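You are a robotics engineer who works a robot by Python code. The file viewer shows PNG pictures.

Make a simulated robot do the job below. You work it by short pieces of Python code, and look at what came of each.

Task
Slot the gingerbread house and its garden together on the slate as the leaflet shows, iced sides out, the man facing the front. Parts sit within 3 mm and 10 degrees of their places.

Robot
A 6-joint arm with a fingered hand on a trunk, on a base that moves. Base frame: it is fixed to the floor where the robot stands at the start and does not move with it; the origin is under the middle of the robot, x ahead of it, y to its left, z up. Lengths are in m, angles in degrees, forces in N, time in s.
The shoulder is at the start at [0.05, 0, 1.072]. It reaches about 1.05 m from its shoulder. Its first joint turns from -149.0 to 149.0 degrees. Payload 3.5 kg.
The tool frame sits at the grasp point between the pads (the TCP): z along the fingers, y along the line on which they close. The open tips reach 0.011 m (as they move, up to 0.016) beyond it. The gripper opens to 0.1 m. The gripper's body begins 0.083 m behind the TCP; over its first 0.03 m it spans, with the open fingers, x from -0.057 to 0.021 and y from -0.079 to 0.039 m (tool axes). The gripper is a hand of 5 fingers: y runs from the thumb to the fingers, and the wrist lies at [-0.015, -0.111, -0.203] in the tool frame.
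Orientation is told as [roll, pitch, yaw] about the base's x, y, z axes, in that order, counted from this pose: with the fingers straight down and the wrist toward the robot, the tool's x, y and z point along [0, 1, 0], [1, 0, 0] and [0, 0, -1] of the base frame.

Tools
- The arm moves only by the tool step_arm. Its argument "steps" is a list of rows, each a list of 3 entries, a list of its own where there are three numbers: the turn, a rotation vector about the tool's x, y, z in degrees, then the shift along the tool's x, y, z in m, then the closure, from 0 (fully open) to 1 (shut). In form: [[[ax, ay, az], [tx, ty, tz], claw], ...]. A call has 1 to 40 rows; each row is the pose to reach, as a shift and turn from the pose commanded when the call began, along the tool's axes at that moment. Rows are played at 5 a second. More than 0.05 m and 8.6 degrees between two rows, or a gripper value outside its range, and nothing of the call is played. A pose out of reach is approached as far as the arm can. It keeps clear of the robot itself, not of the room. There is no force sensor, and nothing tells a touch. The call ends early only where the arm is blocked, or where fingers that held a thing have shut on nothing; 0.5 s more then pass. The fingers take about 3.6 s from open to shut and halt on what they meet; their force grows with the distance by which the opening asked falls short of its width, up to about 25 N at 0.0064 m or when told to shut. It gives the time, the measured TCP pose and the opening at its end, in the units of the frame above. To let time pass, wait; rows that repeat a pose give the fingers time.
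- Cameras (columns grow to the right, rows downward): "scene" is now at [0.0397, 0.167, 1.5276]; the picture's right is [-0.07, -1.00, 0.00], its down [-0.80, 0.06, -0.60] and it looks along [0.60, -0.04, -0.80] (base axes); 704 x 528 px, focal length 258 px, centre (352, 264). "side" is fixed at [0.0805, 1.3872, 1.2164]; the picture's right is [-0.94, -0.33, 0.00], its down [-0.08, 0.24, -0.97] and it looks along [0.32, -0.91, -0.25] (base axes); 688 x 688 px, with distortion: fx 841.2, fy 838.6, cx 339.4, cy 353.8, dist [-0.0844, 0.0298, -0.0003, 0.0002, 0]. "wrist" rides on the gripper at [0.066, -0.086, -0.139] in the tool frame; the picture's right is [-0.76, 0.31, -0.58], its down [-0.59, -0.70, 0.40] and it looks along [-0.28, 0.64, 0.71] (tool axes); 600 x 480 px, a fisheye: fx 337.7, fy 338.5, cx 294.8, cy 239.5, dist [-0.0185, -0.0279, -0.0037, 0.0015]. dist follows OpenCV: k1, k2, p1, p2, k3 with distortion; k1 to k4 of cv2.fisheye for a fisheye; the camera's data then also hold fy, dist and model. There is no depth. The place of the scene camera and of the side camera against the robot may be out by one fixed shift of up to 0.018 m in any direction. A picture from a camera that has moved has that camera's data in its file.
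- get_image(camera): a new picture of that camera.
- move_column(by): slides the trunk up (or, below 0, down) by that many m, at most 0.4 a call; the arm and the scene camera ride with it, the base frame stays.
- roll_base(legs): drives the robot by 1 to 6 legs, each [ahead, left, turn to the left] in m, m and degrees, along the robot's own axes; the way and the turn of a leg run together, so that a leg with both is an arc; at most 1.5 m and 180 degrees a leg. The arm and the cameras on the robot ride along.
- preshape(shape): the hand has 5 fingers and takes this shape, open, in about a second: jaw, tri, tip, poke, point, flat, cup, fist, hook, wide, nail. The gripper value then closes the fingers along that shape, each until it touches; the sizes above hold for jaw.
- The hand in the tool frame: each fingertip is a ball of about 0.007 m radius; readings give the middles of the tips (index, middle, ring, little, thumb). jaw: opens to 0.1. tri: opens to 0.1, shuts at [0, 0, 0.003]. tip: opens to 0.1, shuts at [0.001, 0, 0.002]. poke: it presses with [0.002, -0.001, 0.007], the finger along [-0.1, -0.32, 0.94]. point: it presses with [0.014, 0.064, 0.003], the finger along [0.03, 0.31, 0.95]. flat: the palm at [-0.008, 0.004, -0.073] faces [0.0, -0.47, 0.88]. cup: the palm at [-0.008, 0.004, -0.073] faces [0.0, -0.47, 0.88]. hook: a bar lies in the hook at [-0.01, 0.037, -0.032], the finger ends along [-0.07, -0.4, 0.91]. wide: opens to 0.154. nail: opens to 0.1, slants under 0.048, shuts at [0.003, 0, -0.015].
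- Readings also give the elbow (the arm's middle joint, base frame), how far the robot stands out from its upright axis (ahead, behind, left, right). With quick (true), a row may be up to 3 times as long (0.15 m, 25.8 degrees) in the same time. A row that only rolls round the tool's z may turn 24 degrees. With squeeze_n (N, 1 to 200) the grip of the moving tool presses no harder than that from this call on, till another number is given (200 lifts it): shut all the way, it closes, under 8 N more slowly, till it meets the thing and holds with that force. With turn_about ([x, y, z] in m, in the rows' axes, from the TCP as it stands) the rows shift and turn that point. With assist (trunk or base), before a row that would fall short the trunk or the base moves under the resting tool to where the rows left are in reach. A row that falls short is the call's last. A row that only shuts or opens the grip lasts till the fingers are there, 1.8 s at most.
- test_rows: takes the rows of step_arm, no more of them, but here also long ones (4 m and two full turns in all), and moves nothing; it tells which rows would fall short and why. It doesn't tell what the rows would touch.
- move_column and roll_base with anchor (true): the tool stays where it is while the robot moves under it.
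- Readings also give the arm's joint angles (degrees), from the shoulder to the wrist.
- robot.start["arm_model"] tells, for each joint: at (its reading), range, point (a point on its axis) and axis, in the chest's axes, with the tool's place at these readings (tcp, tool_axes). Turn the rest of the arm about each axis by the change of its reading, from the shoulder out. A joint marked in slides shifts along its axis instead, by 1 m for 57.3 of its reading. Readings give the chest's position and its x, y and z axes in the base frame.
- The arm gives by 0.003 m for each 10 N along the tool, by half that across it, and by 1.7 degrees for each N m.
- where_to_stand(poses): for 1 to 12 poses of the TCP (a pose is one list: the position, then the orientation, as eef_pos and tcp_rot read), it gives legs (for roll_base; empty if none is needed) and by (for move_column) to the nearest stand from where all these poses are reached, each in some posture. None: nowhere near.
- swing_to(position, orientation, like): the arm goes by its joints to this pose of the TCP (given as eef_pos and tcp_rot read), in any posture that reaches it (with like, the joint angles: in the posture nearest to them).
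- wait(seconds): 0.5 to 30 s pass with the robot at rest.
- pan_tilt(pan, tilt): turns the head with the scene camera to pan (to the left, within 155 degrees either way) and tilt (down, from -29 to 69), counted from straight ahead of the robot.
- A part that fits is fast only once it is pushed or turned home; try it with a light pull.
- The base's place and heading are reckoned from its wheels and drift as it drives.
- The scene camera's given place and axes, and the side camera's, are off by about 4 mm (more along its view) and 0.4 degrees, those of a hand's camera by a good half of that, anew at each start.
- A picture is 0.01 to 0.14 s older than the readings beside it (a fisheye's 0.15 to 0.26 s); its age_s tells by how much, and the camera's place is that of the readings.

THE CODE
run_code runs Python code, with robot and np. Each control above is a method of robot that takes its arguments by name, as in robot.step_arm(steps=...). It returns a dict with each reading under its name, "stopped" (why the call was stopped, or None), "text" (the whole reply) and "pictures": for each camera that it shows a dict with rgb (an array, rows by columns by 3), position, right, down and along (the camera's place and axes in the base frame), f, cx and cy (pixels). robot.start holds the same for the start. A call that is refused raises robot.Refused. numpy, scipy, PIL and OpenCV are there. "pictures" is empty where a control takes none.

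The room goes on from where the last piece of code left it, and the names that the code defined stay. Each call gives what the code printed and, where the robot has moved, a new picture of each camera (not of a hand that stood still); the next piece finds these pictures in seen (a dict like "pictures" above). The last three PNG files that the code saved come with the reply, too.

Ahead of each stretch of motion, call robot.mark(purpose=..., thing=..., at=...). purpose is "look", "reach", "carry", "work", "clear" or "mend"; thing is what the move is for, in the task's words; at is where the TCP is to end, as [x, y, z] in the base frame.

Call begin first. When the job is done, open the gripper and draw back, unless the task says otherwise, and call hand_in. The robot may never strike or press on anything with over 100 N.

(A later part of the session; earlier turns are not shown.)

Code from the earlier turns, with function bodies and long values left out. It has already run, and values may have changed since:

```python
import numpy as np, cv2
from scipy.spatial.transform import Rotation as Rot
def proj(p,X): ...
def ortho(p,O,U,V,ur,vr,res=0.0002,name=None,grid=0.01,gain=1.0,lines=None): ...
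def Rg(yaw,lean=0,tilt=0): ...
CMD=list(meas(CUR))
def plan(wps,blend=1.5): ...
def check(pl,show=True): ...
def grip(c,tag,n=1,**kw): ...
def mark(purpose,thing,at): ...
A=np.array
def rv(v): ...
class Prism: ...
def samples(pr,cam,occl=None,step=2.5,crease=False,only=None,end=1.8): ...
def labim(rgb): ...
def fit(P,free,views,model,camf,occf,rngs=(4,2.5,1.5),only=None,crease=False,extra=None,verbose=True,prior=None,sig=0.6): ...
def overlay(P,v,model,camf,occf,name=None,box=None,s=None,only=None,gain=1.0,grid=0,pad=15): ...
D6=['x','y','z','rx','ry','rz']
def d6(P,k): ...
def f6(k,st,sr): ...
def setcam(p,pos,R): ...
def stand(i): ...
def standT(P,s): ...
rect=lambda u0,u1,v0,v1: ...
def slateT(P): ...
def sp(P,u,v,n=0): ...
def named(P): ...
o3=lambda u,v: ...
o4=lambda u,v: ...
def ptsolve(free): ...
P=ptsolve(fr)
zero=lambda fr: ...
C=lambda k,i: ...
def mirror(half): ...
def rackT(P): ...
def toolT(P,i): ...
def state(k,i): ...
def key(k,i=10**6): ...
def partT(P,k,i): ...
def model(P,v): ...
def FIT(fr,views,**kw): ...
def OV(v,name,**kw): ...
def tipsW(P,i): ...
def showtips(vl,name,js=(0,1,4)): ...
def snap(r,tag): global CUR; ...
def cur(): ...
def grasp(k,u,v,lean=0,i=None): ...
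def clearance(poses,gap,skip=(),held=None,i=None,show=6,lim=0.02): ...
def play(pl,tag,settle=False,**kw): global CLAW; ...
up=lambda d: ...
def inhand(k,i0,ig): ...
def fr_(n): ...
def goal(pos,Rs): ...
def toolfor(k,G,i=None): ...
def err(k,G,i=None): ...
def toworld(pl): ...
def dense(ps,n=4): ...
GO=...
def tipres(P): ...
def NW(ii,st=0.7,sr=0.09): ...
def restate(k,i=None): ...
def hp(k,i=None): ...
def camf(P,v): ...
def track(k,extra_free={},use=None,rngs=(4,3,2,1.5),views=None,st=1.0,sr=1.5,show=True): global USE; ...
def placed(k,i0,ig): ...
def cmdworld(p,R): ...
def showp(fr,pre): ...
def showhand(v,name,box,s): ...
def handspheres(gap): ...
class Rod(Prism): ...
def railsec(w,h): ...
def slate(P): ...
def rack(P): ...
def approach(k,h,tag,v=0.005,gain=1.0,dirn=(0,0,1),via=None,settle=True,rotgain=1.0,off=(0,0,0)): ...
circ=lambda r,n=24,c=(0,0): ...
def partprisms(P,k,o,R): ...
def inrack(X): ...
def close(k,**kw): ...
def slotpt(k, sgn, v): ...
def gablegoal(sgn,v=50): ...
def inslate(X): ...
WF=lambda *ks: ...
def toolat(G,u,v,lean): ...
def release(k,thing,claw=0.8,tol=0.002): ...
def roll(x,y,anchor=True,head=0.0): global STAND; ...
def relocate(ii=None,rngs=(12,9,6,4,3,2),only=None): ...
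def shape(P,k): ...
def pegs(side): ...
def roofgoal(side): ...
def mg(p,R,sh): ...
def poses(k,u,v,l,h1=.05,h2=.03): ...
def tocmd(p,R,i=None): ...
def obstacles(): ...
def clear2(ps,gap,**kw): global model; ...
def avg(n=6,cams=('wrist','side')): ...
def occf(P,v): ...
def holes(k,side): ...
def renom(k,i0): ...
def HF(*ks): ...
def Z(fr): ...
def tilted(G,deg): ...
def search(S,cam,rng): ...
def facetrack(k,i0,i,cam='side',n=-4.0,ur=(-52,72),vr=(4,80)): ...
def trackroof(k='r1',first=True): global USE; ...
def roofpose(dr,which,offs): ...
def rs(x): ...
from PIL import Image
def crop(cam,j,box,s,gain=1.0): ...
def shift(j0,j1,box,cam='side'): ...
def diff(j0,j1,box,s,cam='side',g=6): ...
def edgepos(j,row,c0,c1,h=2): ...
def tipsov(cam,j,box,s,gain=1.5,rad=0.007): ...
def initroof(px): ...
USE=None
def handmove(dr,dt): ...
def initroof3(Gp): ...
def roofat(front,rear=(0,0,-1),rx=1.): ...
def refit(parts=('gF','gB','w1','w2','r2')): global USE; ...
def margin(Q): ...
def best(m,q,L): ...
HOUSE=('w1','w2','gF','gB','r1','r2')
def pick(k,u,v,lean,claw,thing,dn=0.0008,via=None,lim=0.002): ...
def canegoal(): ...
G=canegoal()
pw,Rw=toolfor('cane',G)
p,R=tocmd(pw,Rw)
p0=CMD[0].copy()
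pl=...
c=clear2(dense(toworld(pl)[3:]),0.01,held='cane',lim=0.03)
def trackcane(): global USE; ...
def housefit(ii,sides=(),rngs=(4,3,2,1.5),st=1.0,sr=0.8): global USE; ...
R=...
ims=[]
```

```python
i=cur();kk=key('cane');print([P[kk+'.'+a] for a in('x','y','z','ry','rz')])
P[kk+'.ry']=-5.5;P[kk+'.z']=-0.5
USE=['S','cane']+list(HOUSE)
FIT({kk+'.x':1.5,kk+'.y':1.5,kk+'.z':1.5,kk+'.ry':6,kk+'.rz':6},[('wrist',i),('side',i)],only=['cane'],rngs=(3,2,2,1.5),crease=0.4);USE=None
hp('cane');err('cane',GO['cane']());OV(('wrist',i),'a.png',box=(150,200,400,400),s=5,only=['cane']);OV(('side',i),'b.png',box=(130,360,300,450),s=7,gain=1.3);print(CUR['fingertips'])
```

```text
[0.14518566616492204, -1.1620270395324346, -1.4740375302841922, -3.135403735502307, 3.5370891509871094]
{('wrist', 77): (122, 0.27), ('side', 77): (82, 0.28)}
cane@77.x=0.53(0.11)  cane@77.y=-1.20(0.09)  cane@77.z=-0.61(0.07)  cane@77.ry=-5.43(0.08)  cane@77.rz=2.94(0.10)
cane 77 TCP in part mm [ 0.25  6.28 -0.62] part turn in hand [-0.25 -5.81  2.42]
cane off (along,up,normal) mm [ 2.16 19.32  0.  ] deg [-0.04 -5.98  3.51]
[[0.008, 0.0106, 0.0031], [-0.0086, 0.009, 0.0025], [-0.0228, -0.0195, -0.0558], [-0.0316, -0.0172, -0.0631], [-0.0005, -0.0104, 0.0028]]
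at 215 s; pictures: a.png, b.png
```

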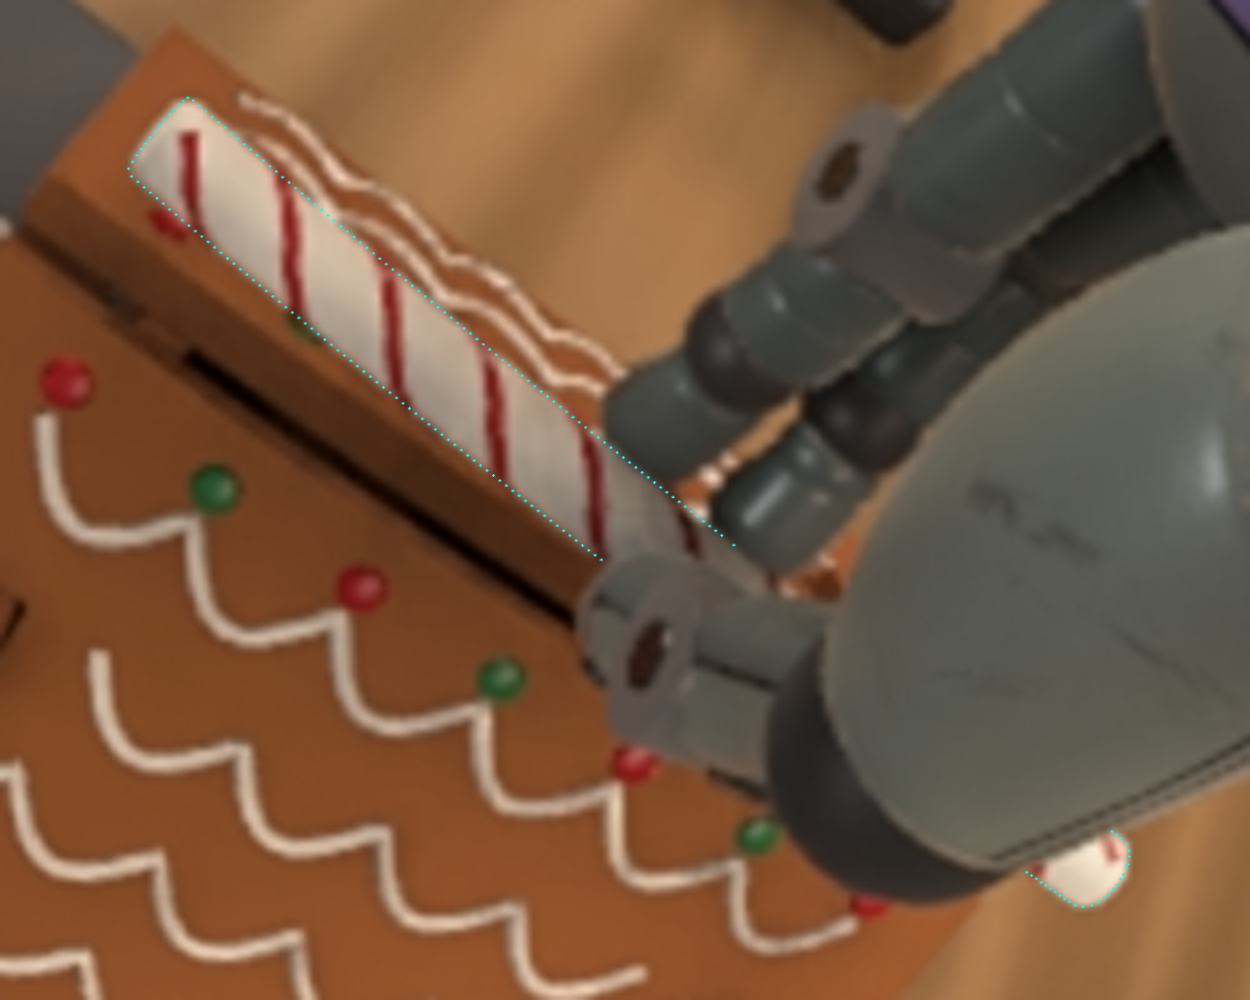

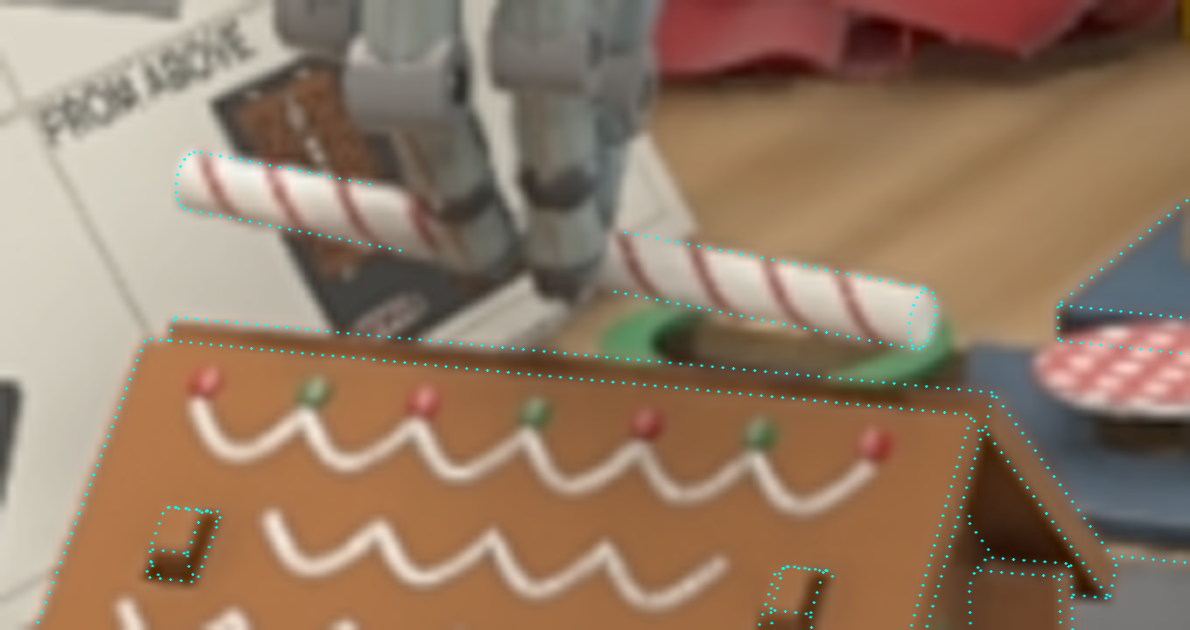

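```python
def trackcane(rngs=(4,3,2,1.5)):
    global USE
    i=cur()
    if state('cane',i)[1]=='hand': restate('cane')
    kk=key('cane');USE=['S','cane']+list(HOUSE)
    try:
        FIT(NW([i],2,0.15),[('wrist',i)],only=['S']+list(HOUSE),rngs=(6,4,3,2),crease=0.3,verbose='s')
        FIT({kk+'.x':1.5,kk+'.y':1.5,kk+'.z':1.5,kk+'.ry':3,kk+'.rz':3},[('wrist',i),('side',i)],only=['cane'],rngs=rngs,crease=0.4)
    finally: USE=None
    hp('cane');err('cane',GO['cane']());OV(('wrist',i),'a.png',box=(130,170,420,420),s=4,gain=1.3);OV(('side',i),'b.png',box=(130,370,300,460),s=7,gain=1.3)
approach('cane',0.004,'cane aligned');avg();trackcane()
```

```text
rows 5 slide 15.9..17.1 j4 37..38 j5 -85..-80 j6 -90..-87
#78 cane aligned t 216.8 stopped None [0.5368, 0.5689, 0.925] [2.1, -0.5, 101.4] gap 0.0079 q [-14.3, 83.8, 0.0, 17.1, 37.8, -84.6, -89.9]
   meas-cmd mm [ 0.7  1.4 -1.9] deg [ 0.04 -0.1  -0.19] chest [-0.2178, 0.2654, 1.2132]
{('wrist', 78): (789, 0.33)}
{('wrist', 78): (124, 0.24), ('side', 78): (83, 0.53)}
cane@78.x=-0.14(0.11)  cane@78.y=0.38(0.10)  cane@78.z=0.24(0.08)  cane@78.ry=-0.04(0.09)  cane@78.rz=0.06(0.12)
cane 78 TCP in part mm [ 0.39  5.9  -0.85] part turn in hand [-0.25 -5.85  2.48]
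cane off (along,up,normal) mm [-1.89  3.28  0.35] deg [ 0.38 -0.    0.4 ]
at 217 s; pictures: scene, wrist, side, a.png, b.png
```

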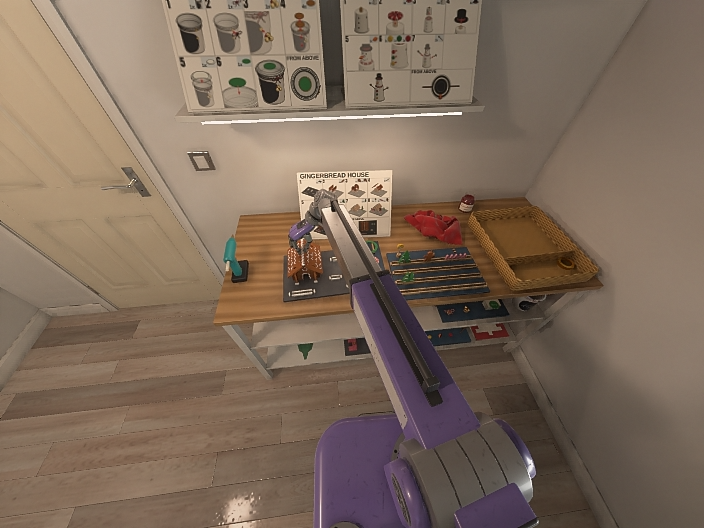

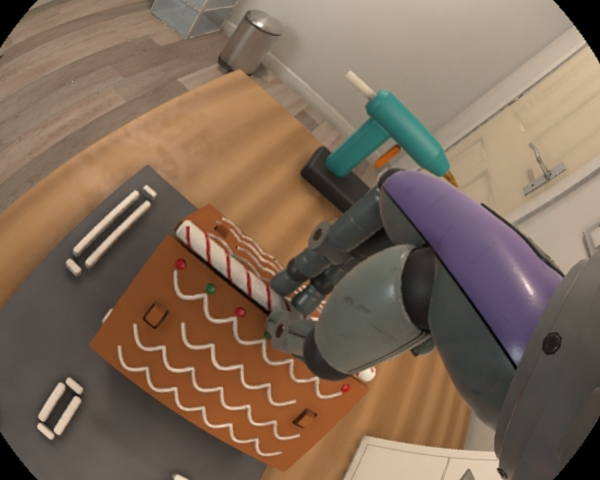

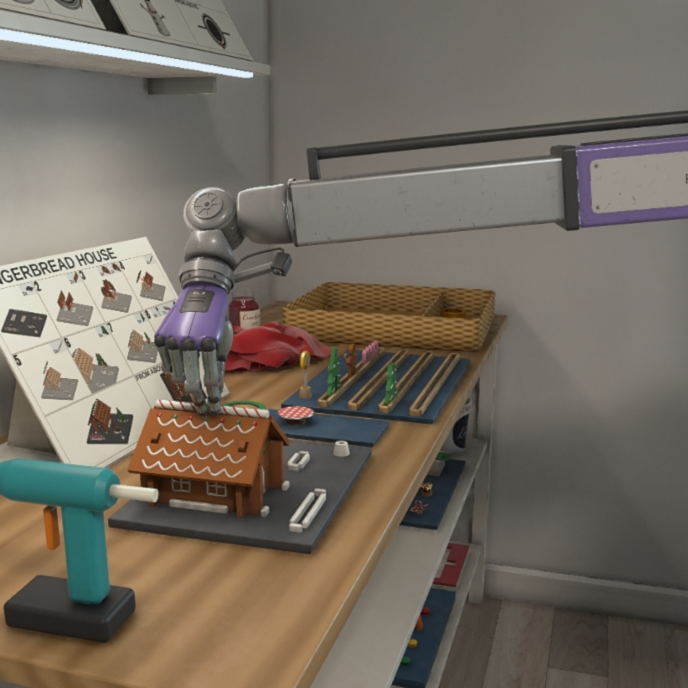

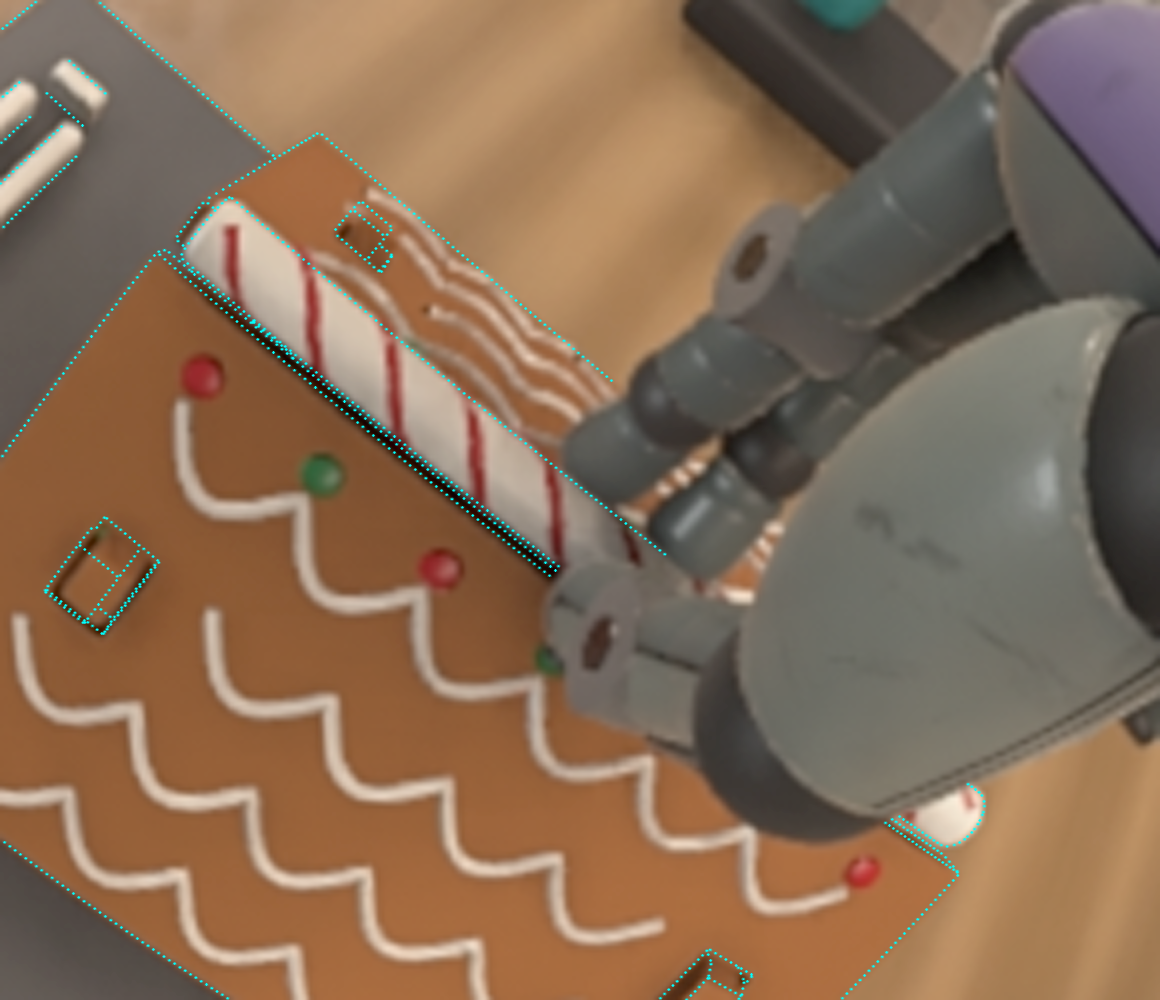

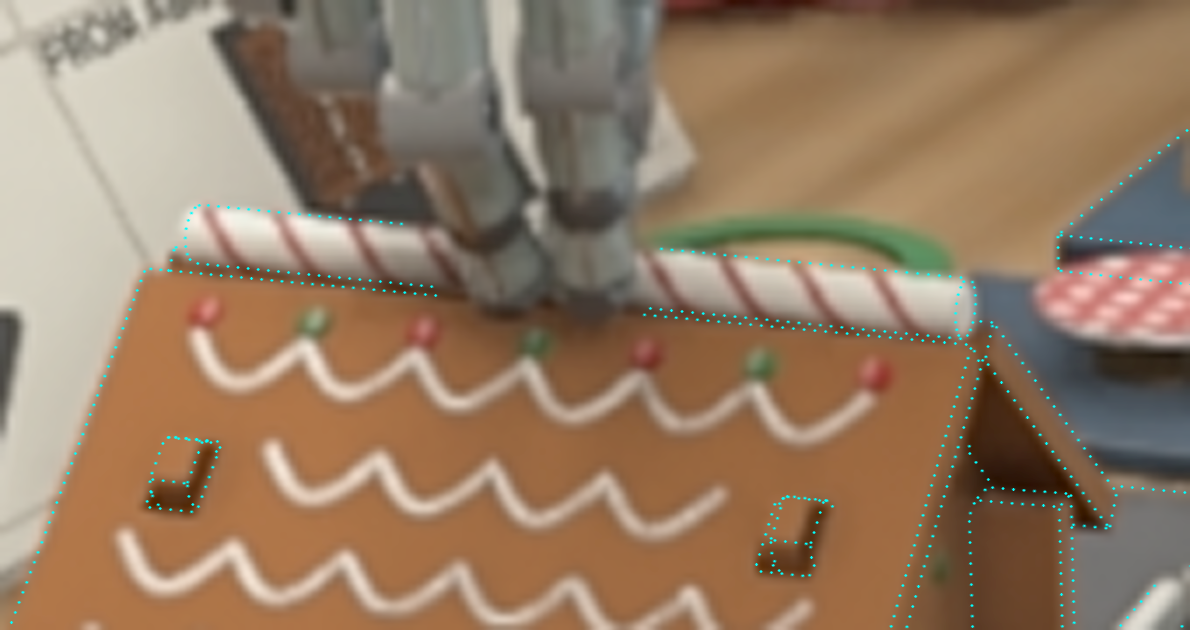

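```python
approach('cane',-0.0005,'cane in',v=0.002,gain=0.85,via=0.002,off=(0,0,-0.3),rotgain=0.5);avg();trackcane()
print([shift(77,cur(),b) for b in((146,503,160,512),(150,425,260,470))])
```

```text
rows 4 slide 17.2..17.3 j4 38..38 j5 -85..-85 j6 -90..-90
#79 cane in t 218.6 stopped None [0.5382, 0.5707, 0.9229] [2.2, 0.0, 101.3] gap 0.009 q [-14.4, 83.7, 0.0, 17.2, 37.3, -84.6, -89.6]
   meas-cmd mm [ 0.5  2.5 -0.2] deg [-0.26 -0.28 -0.29] chest [-0.218, 0.2652, 1.2132]
{('wrist', 79): (750, 0.29)}
{('wrist', 79): (125, 0.27), ('side', 79): (50, 0.2)}
cane@79.x=0.15(0.12)  cane@79.y=-0.25(0.10)  cane@79.z=-0.14(0.08)  cane@79.ry=-0.08(0.09)  cane@79.rz=-0.21(0.12)
cane 79 TCP in part mm [ 0.22  6.15 -0.71] part turn in hand [-0.24 -5.93  2.27]
cane off (along,up,normal) mm [ 0.37  0.87 -0.14] deg [-0.31 -0.1   0.11]
[(0.997, array([-0.2, -0. ])), (0.989, array([-0.1 ,  0.03]))]
at 219 s; pictures: scene, wrist, side, a.png, b.png
```

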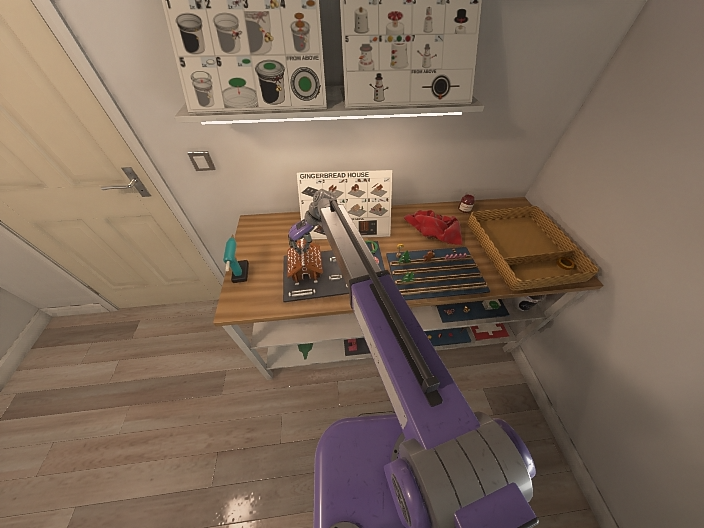

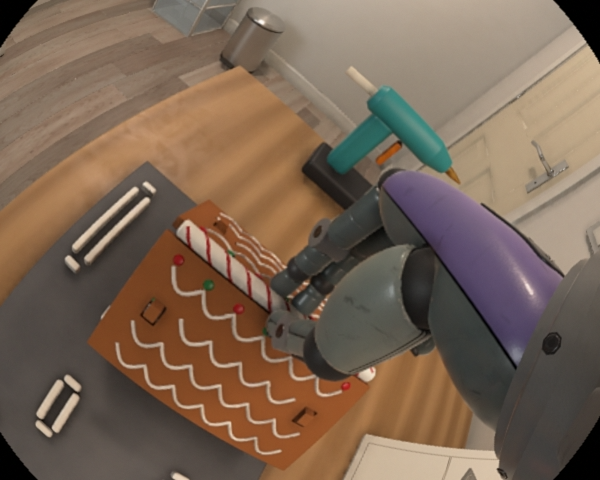

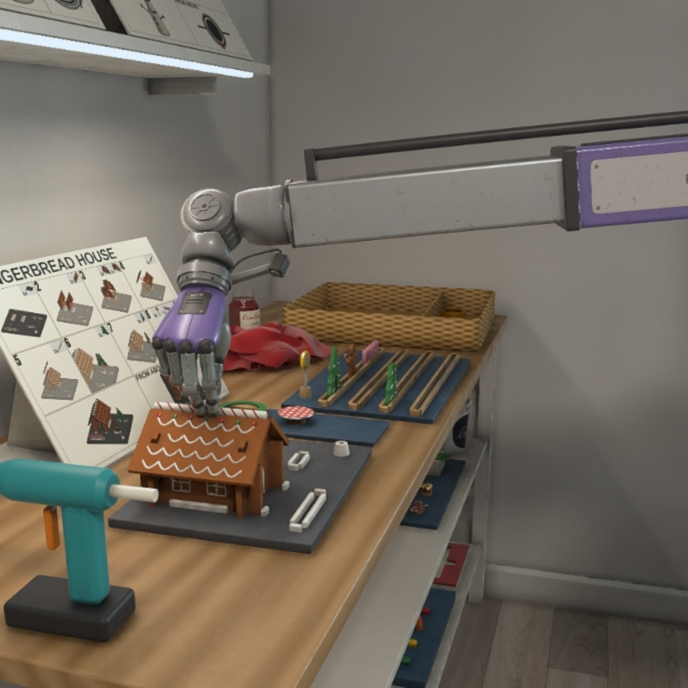

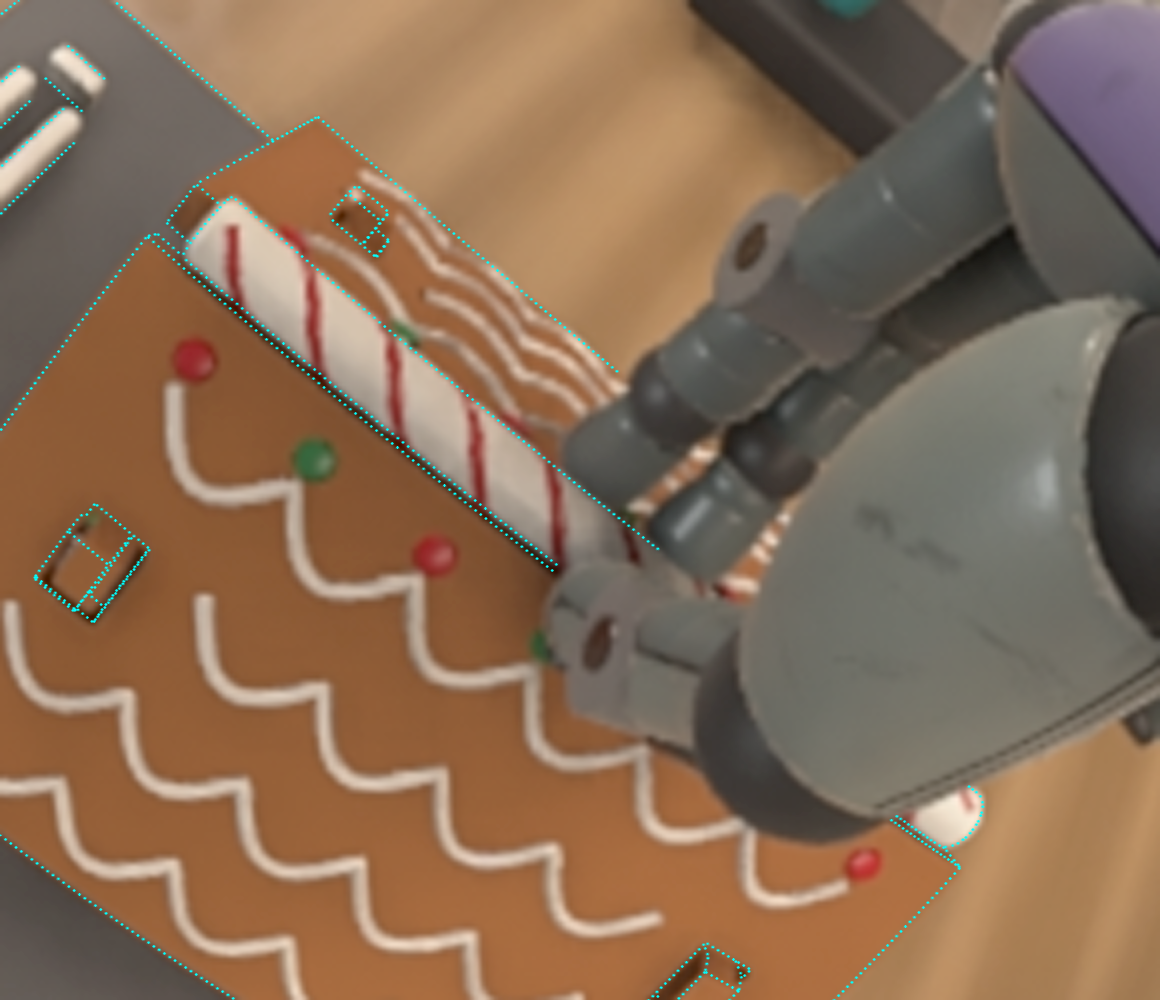

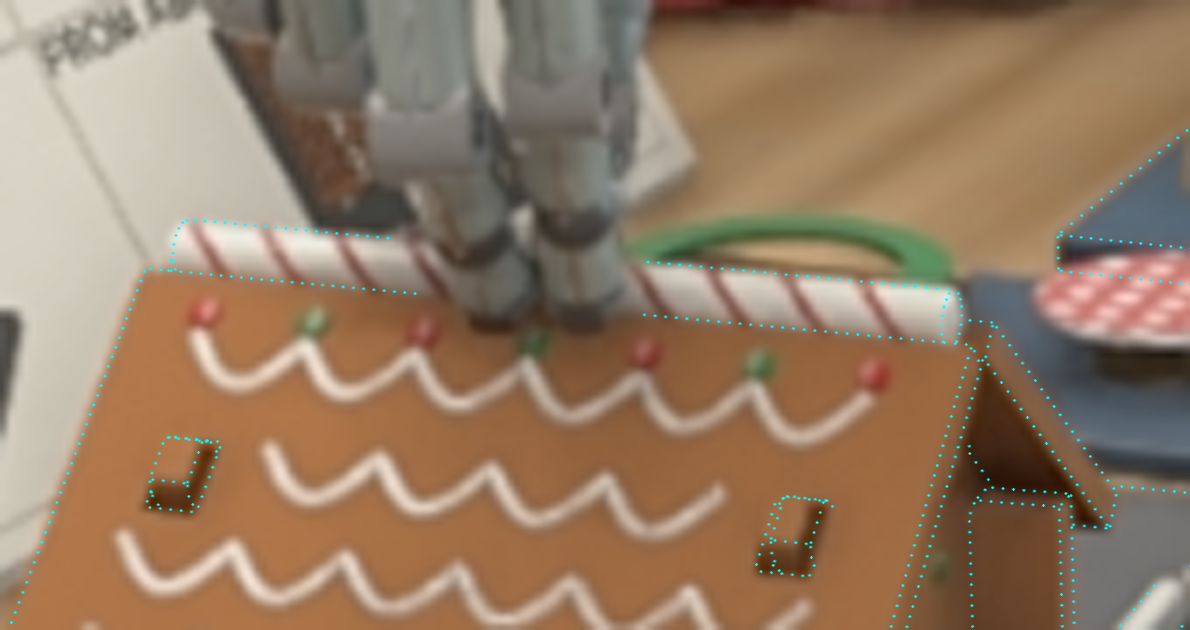

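```python
mark('clear','candy cane',toolT(P,cur())[0]+up(.05))
ig=cur();grip(0.8,'release cane',settle=True);avg();placed('cane',cur(),ig);trackcane()
print([shift(77,cur(),b) for b in((146,503,160,512),(150,425,260,470))]);print(np.round(inslate(partT(P,'cane',cur())[0])-[P['H.u'],P['H.v'],0],1))
ims=[]
for q in('tA','tB'):
    o,R=partT(P,q,cur())
    best=sorted([(np.linalg.norm(camf(P,('wrist',j))['position']-o)/max(0.05,abs((camf(P,('wrist',j))['position']-o)@R[:,2])/np.linalg.norm(camf(P,('wrist',j))['position']-o)),j) for j in range(2,77) if (lambda uv:30<uv[0]<300 and 30<uv[1]<450)(proj(camf(P,('wrist',j)),(o+up(.04))[None])[0]) and (o-camf(P,('wrist',j))['position'])@camf(P,('wrist',j))['along']>0]);print(q,best[:6])
    for _,j in best[:2]: ims.append(ortho(C('wrist',j),o+R[:,2]*.0035,R[:,0],R[:,1],(-.035,.035),(0,.09),0.0002,grid=0.01))
Image.fromarray(np.hstack(ims)).save('c.png')
```

```text
rows 1 slide 17.3..17.3 j4 38..38 j5 -85..-85 j6 -90..-90
#80 release cane t 220.7 stopped None [0.5382, 0.571, 0.9225] [2.4, 0.0, 101.4] gap 0.0217 q [-14.4, 83.7, 0.0, 17.2, 37.3, -84.6, -89.7]
   meas-cmd mm [ 0.5  2.8 -0.6] deg [-0.3  -0.08 -0.19] chest [-0.2178, 0.2654, 1.2132]
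   tips [[0.0081, 0.0167, 0.004], [-0.0078, 0.018, 0.0029], [-0.0241, -0.017, -0.0409], [-0.0336, -0.0159, -0.0488], [-0.0003, -0.0183, 0.0022]]
{('wrist', 80): (727, 0.28)}
{('wrist', 80): (52, 0.25), ('side', 80): (45, 0.22)}
cane@80.x=0.04(0.13)  cane@80.y=-0.58(0.12)  cane@80.z=0.41(0.17)  cane@80.ry=0.24(0.21)  cane@80.rz=0.04(0.15)
cane 80 TCP in part mm [ 0.07  6.2  -1.38] part turn in hand [-0.34 -5.7   2.25]
cane off (along,up,normal) mm [0.41 0.29 0.27] deg [-0.31  0.14  0.14]
[(0.997, array([-0.24,  0.06])), (0.975, array([-0.22,  0.03]))]
[  1.3   0.4 105.6]
tA [(np.float64(0.38731349176034413), 53), (np.float64(0.3874874065166097), 54), (np.float64(0.390150832741994), 52), (np.float64(0.41379822535762145), 56), (np.float64(0.41390335616962337), 55), (np.float64(0.48286487522865945), 51)]
tB [(np.float64(0.37131831536109844), 8), (np.float64(0.3717988248490604), 9), (np.float64(0.4137171135738471), 56), (np.float64(0.41376546298742023), 55), (np.float64(0.4393087970725119), 24), (np.float64(0.4414610248070015), 23)]
at 221 s; pictures: scene, wrist, side, a.png, b.png, c.png
```

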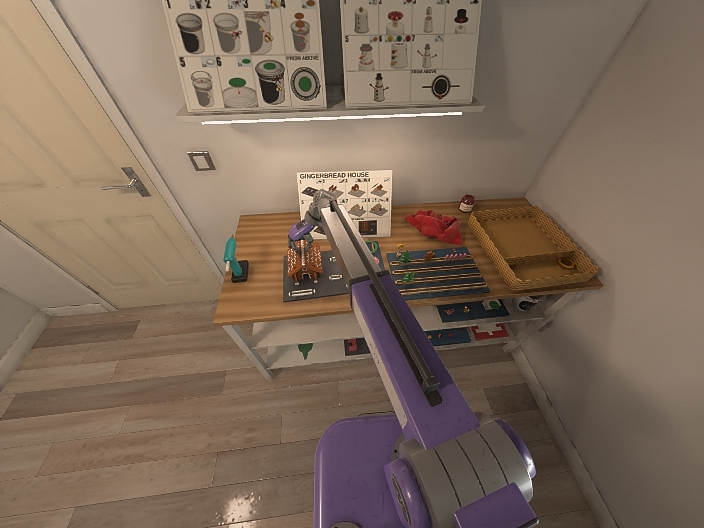

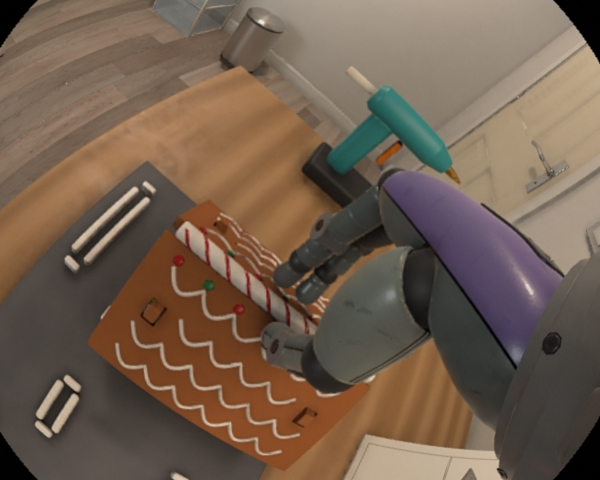

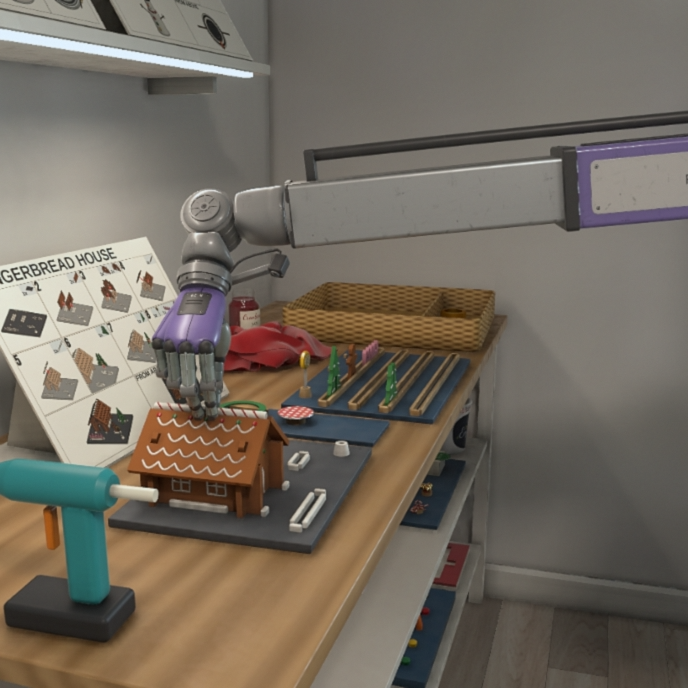

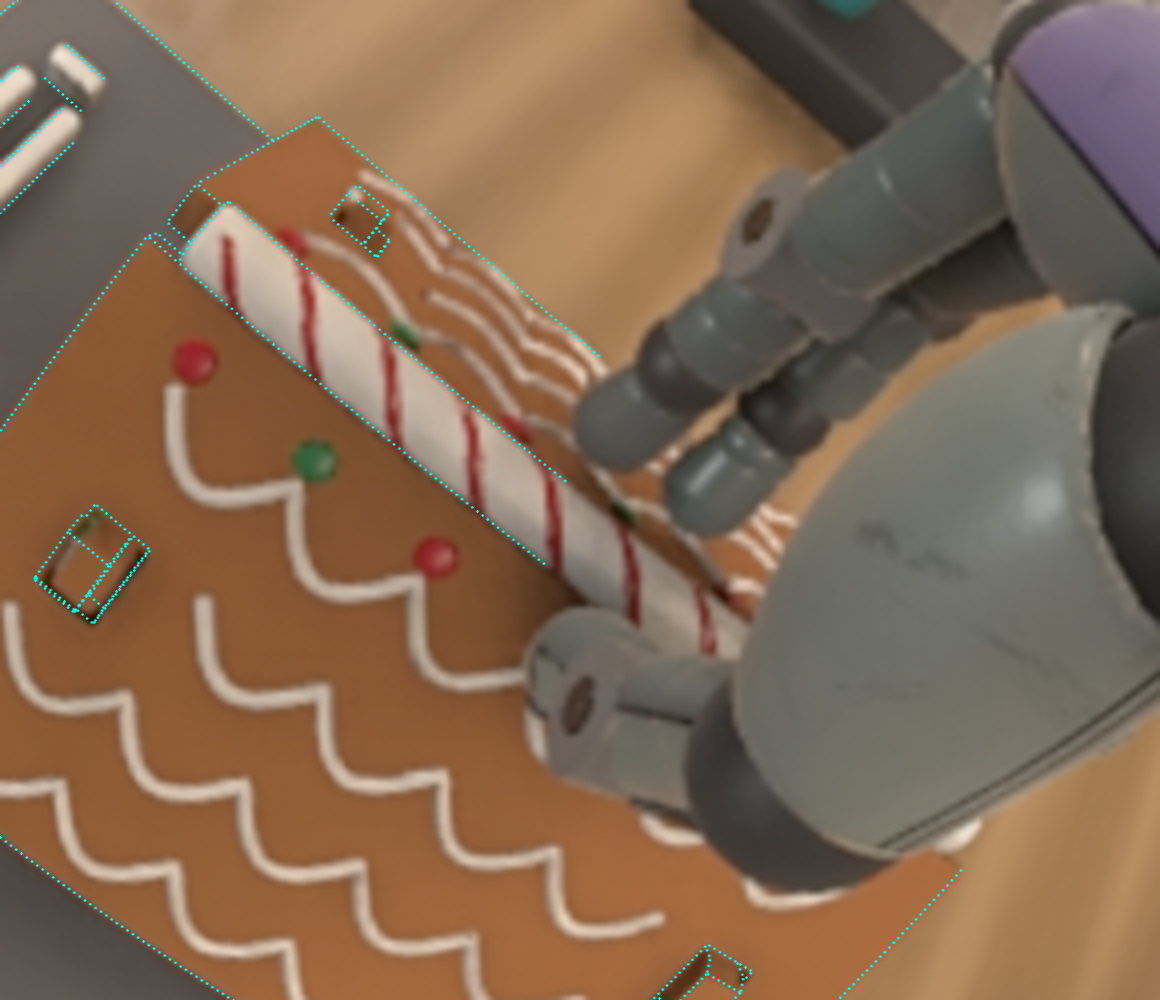

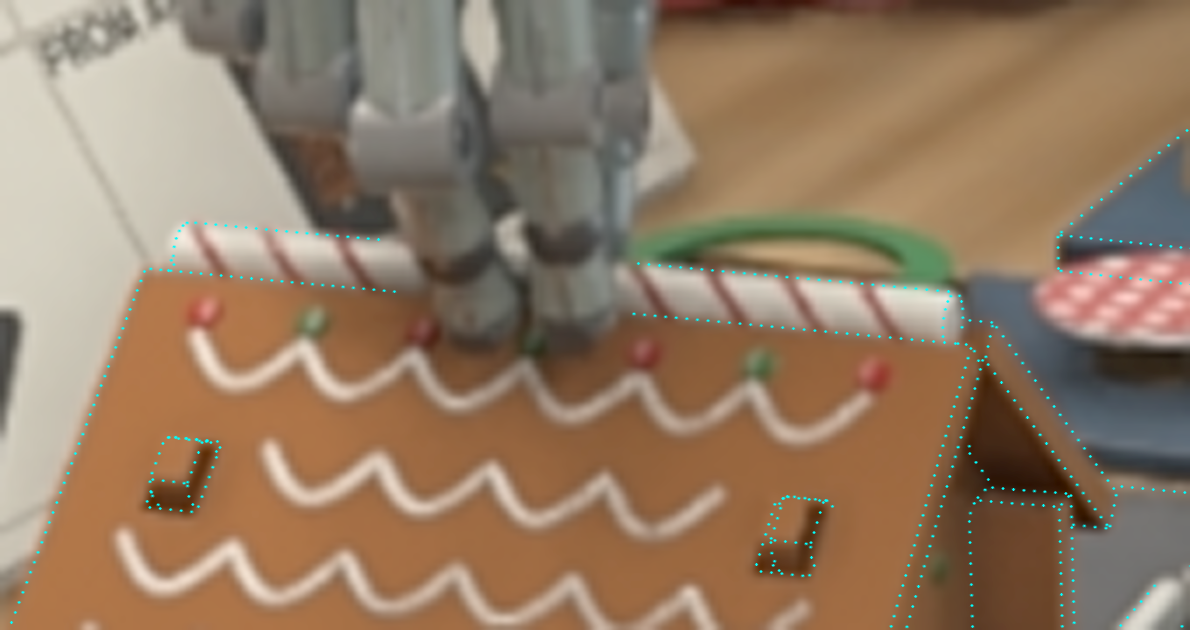

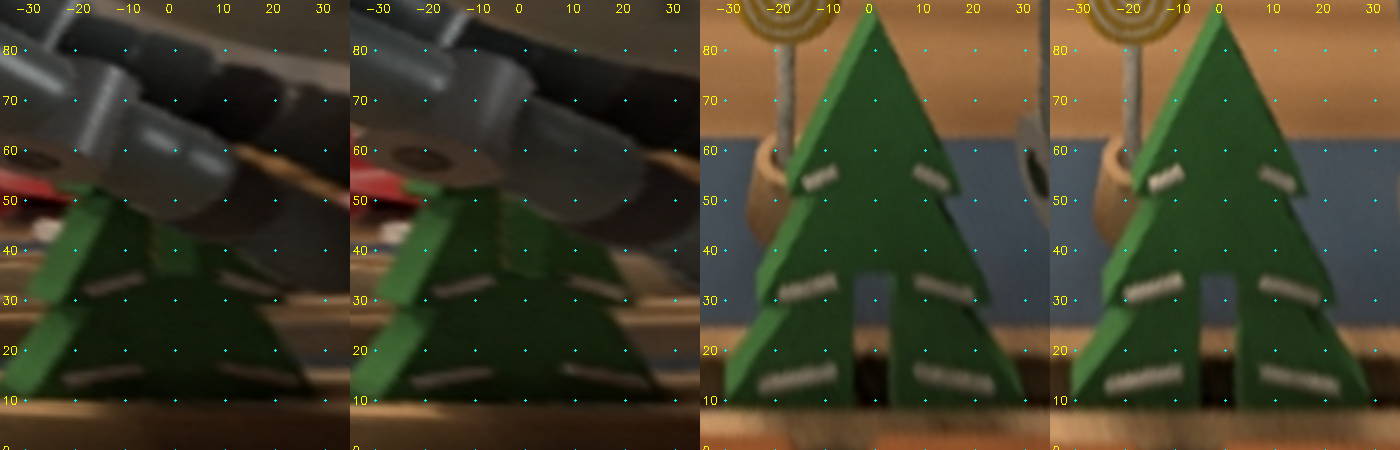

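```python
pg,Rgp=grasp('tA',0,28.5,0);p,R=tocmd(pg+up(0.06),Rgp);p0=CMD[0].copy()
mark('reach','tree half with the top slot',pg)
pl=plan([(p0+up(.012),None,0.01),(p0+up(.045),None,0.025),([0.48,0.33,0.97],Rg(45),0.045,0.78),(p+up(.025),R,0.04),(p,R,0.02)],1.8);check(pl)
c=clear2(dense(toworld(pl)[2:]),0.022,lim=0.03);assert min(v[0] for v in c.values())>0.008
play(pl,'over tA',settle=True);avg();i=cur()
relocate([74,77,i],rngs=(6,4,3,2),only=['S','K','tA','tB','man','fence']+list(HOUSE))
def rackfit(k):
    i=cur();kk=key(k);fr={kk+'.x':1,kk+'.z':0.5,kk+'.rx':1,kk+'.ry':0.5}
    FIT({**NW([i],1.5,0.1),**fr},[('wrist',i)],rngs=(4,3,2),crease=0.3,prior={q:P.get(q,0) for q in fr});hp(k)
    OV(('wrist',i),'a.png',box=(60,150,440,480),s=3,gain=1.4)
rackfit('tA')
```

```text
rows 19 slide 2.7..17.3 j4 16..38 j5 -86..-44 j6 -90..-26
clearance mm: ['thumb-tA 16.3 @64', 'finger-tA 16.4 @64', 'finger-cane 26.2 @0', 'thumb-cane 26.5 @0']
rows 19 slide 2.7..17.3 j4 16..38 j5 -86..-44 j6 -90..-26
#81 over tA t 226.1 stopped None [0.4393, 0.1453, 0.9002] [0.1, 0.0, 2.9] gap 0.0234 q [16.1, 78.0, 0.0, 2.8, 16.1, -43.7, -26.8]
   meas-cmd mm [-2.4  0.   2.1] deg [-0.03 -0.1   0.05] chest [-0.218, 0.2629, 1.2121]
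{('wrist', 74): (1238, 0.25), ('wrist', 77): (870, 0.26), ('wrist', 81): (1927, 0.21)}
st4.x=1.01(0.37)  st4.y=-8.26(0.36)  st4.rz=-0.46(0.04)  nw74.x=-0.24(0.39)  nw74.y=1.26(0.37)  nw74.z=-0.71(0.11)  nw74.rx=-0.15(0.04)  nw74.ry=0.12(0.04)  nw74.rz=-0.02(0.05)  nw77.x=0.24(0.40)  nw77.y=-0.88(0.36)  nw77.z=-0.12(0.08)  nw77.rx=0.04(0.03)  nw77.ry=-0.00(0.03)  nw77.rz=-0.03(0.05)  nw81.x=0.01(0.36)  nw81.y=-0.39(0.37)  nw81.z=-1.39(0.13)  nw81.rx=0.01(0.02)  nw81.ry=0.02(0.04)  nw81.rz=0.05(0.04)
{('wrist', 81): (2028, 0.21)}
nw81.x=-0.24(0.17)  nw81.y=-0.37(0.11)  nw81.z=-1.65(0.16)  nw81.rx=0.00(0.02)  nw81.ry=-0.04(0.04)  nw81.rz=0.07(0.01)  tA@0.x=0.30(0.13)  tA@0.z=0.31(0.24)  tA@0.rx=0.32(0.26)  tA@0.ry=-0.22(0.36)
tA 81 TCP in part mm [ 0.8  89.68  1.52] part turn in hand [ 0.35 -0.27 -0.02]
at 226 s; pictures: scene, wrist, side, a.png
```

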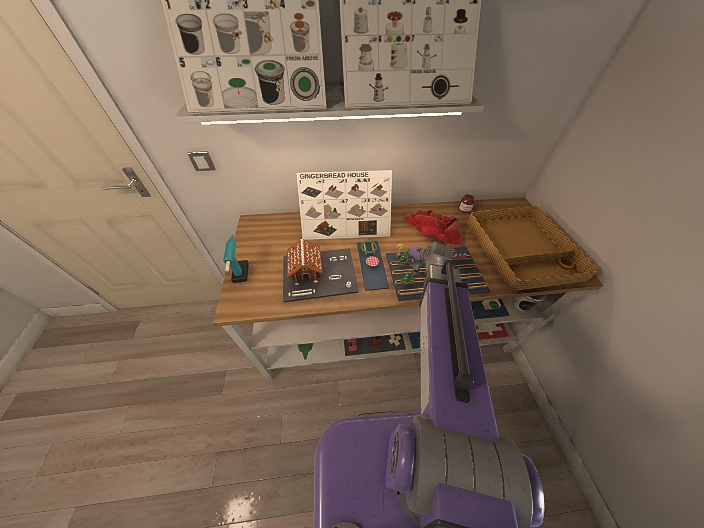

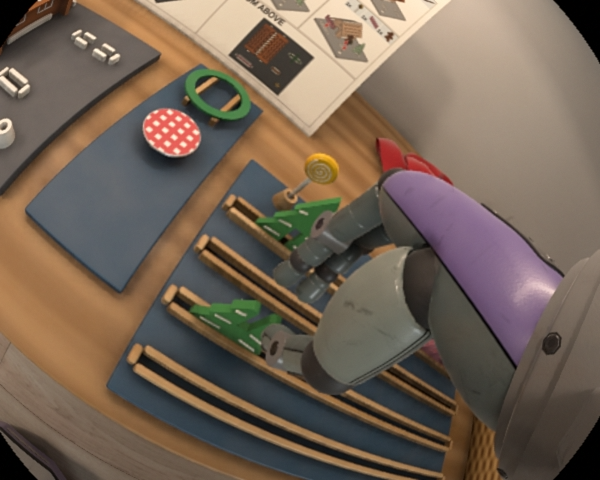

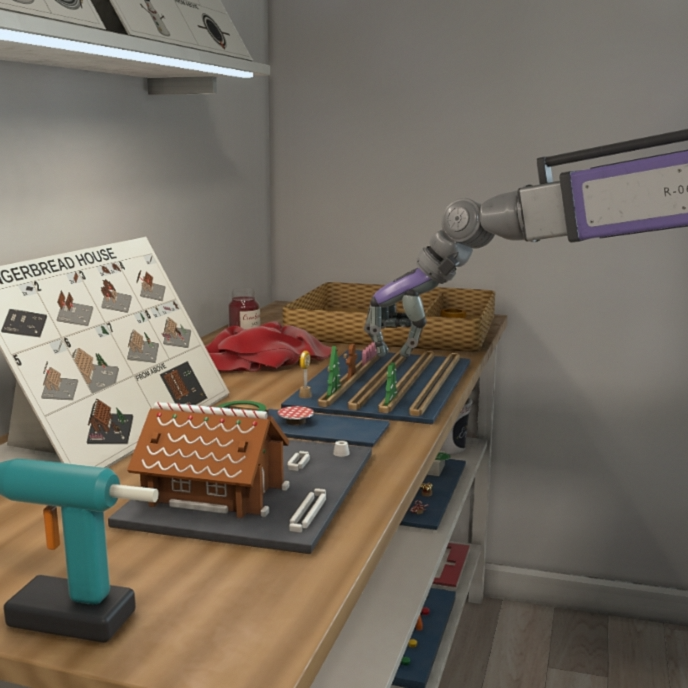

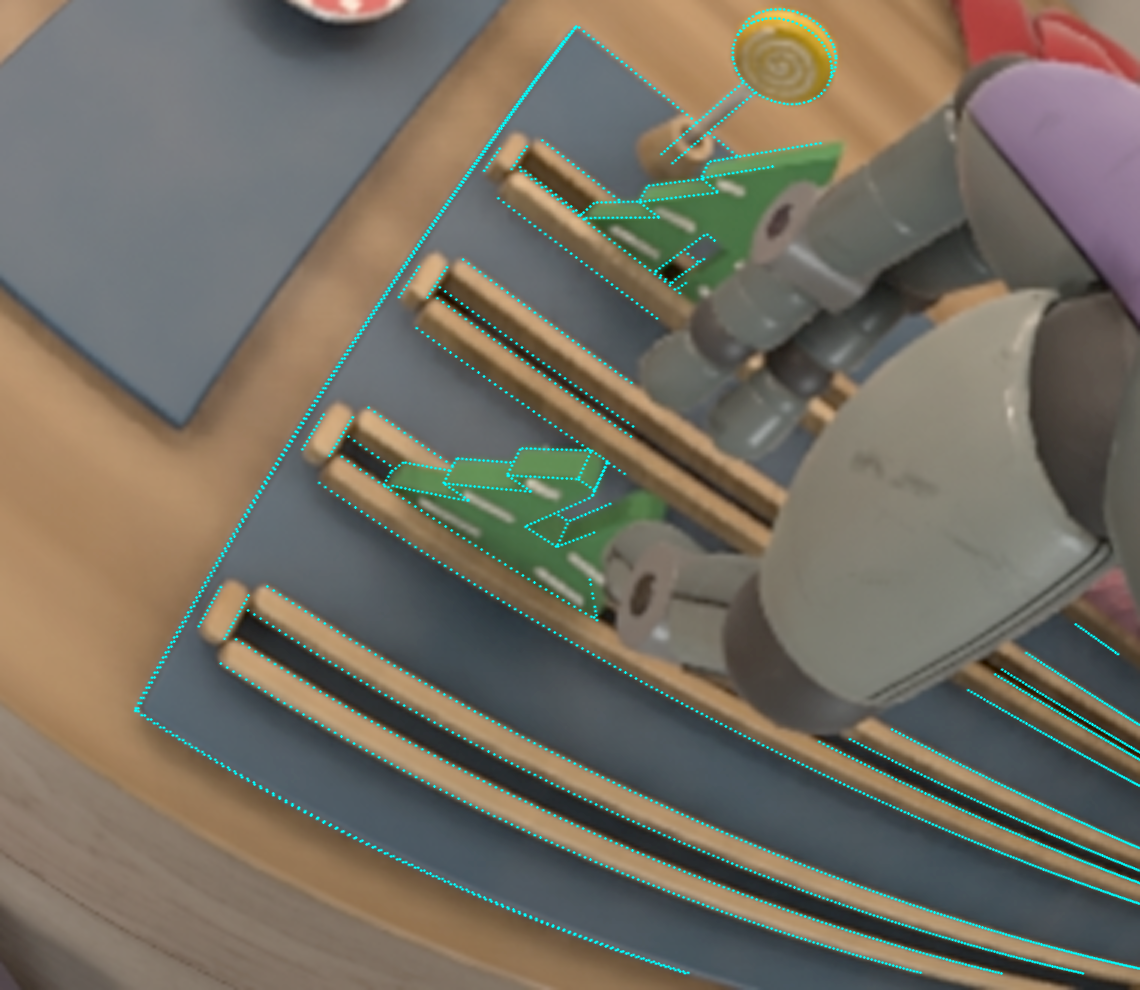

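```python
pick('tA',0,28.5,0,0.78,'tree half with the top slot',dn=-0.0005,via=up(.035))
OV(('wrist',cur()),'a.png',box=(130,200,400,440),s=4,gain=1.4)
```

```text
clearance mm: ['finger-tA 6.2 @3', 'thumb-tA 7.1 @14', 'rest-tA 8.1 @20', 'finger-K 9.2 @20', 'thumb-K 9.8 @20']
rows 6 slide 2.9..3.8 j4 16..18 j5 -43..-37 j6 -29..-27
#82 at tA t 228.7 stopped None [0.4423, 0.1487, 0.8371] [-0.1, -0.5, 2.4] gap 0.0234 q [15.8, 71.4, 0.0, 3.7, 18.0, -36.7, -28.8]
   meas-cmd mm [-0.8  2.6  0.2] deg [-0.24 -0.27 -0.18] chest [-0.218, 0.2629, 1.2121]
{('wrist', 82): (1723, 0.22)}
tA 82 TCP in part mm [-1.08 26.7  -0.54] part turn in hand [-0.08  0.23 -0.11]
at 229 s; pictures: scene, wrist, side, a.png
```

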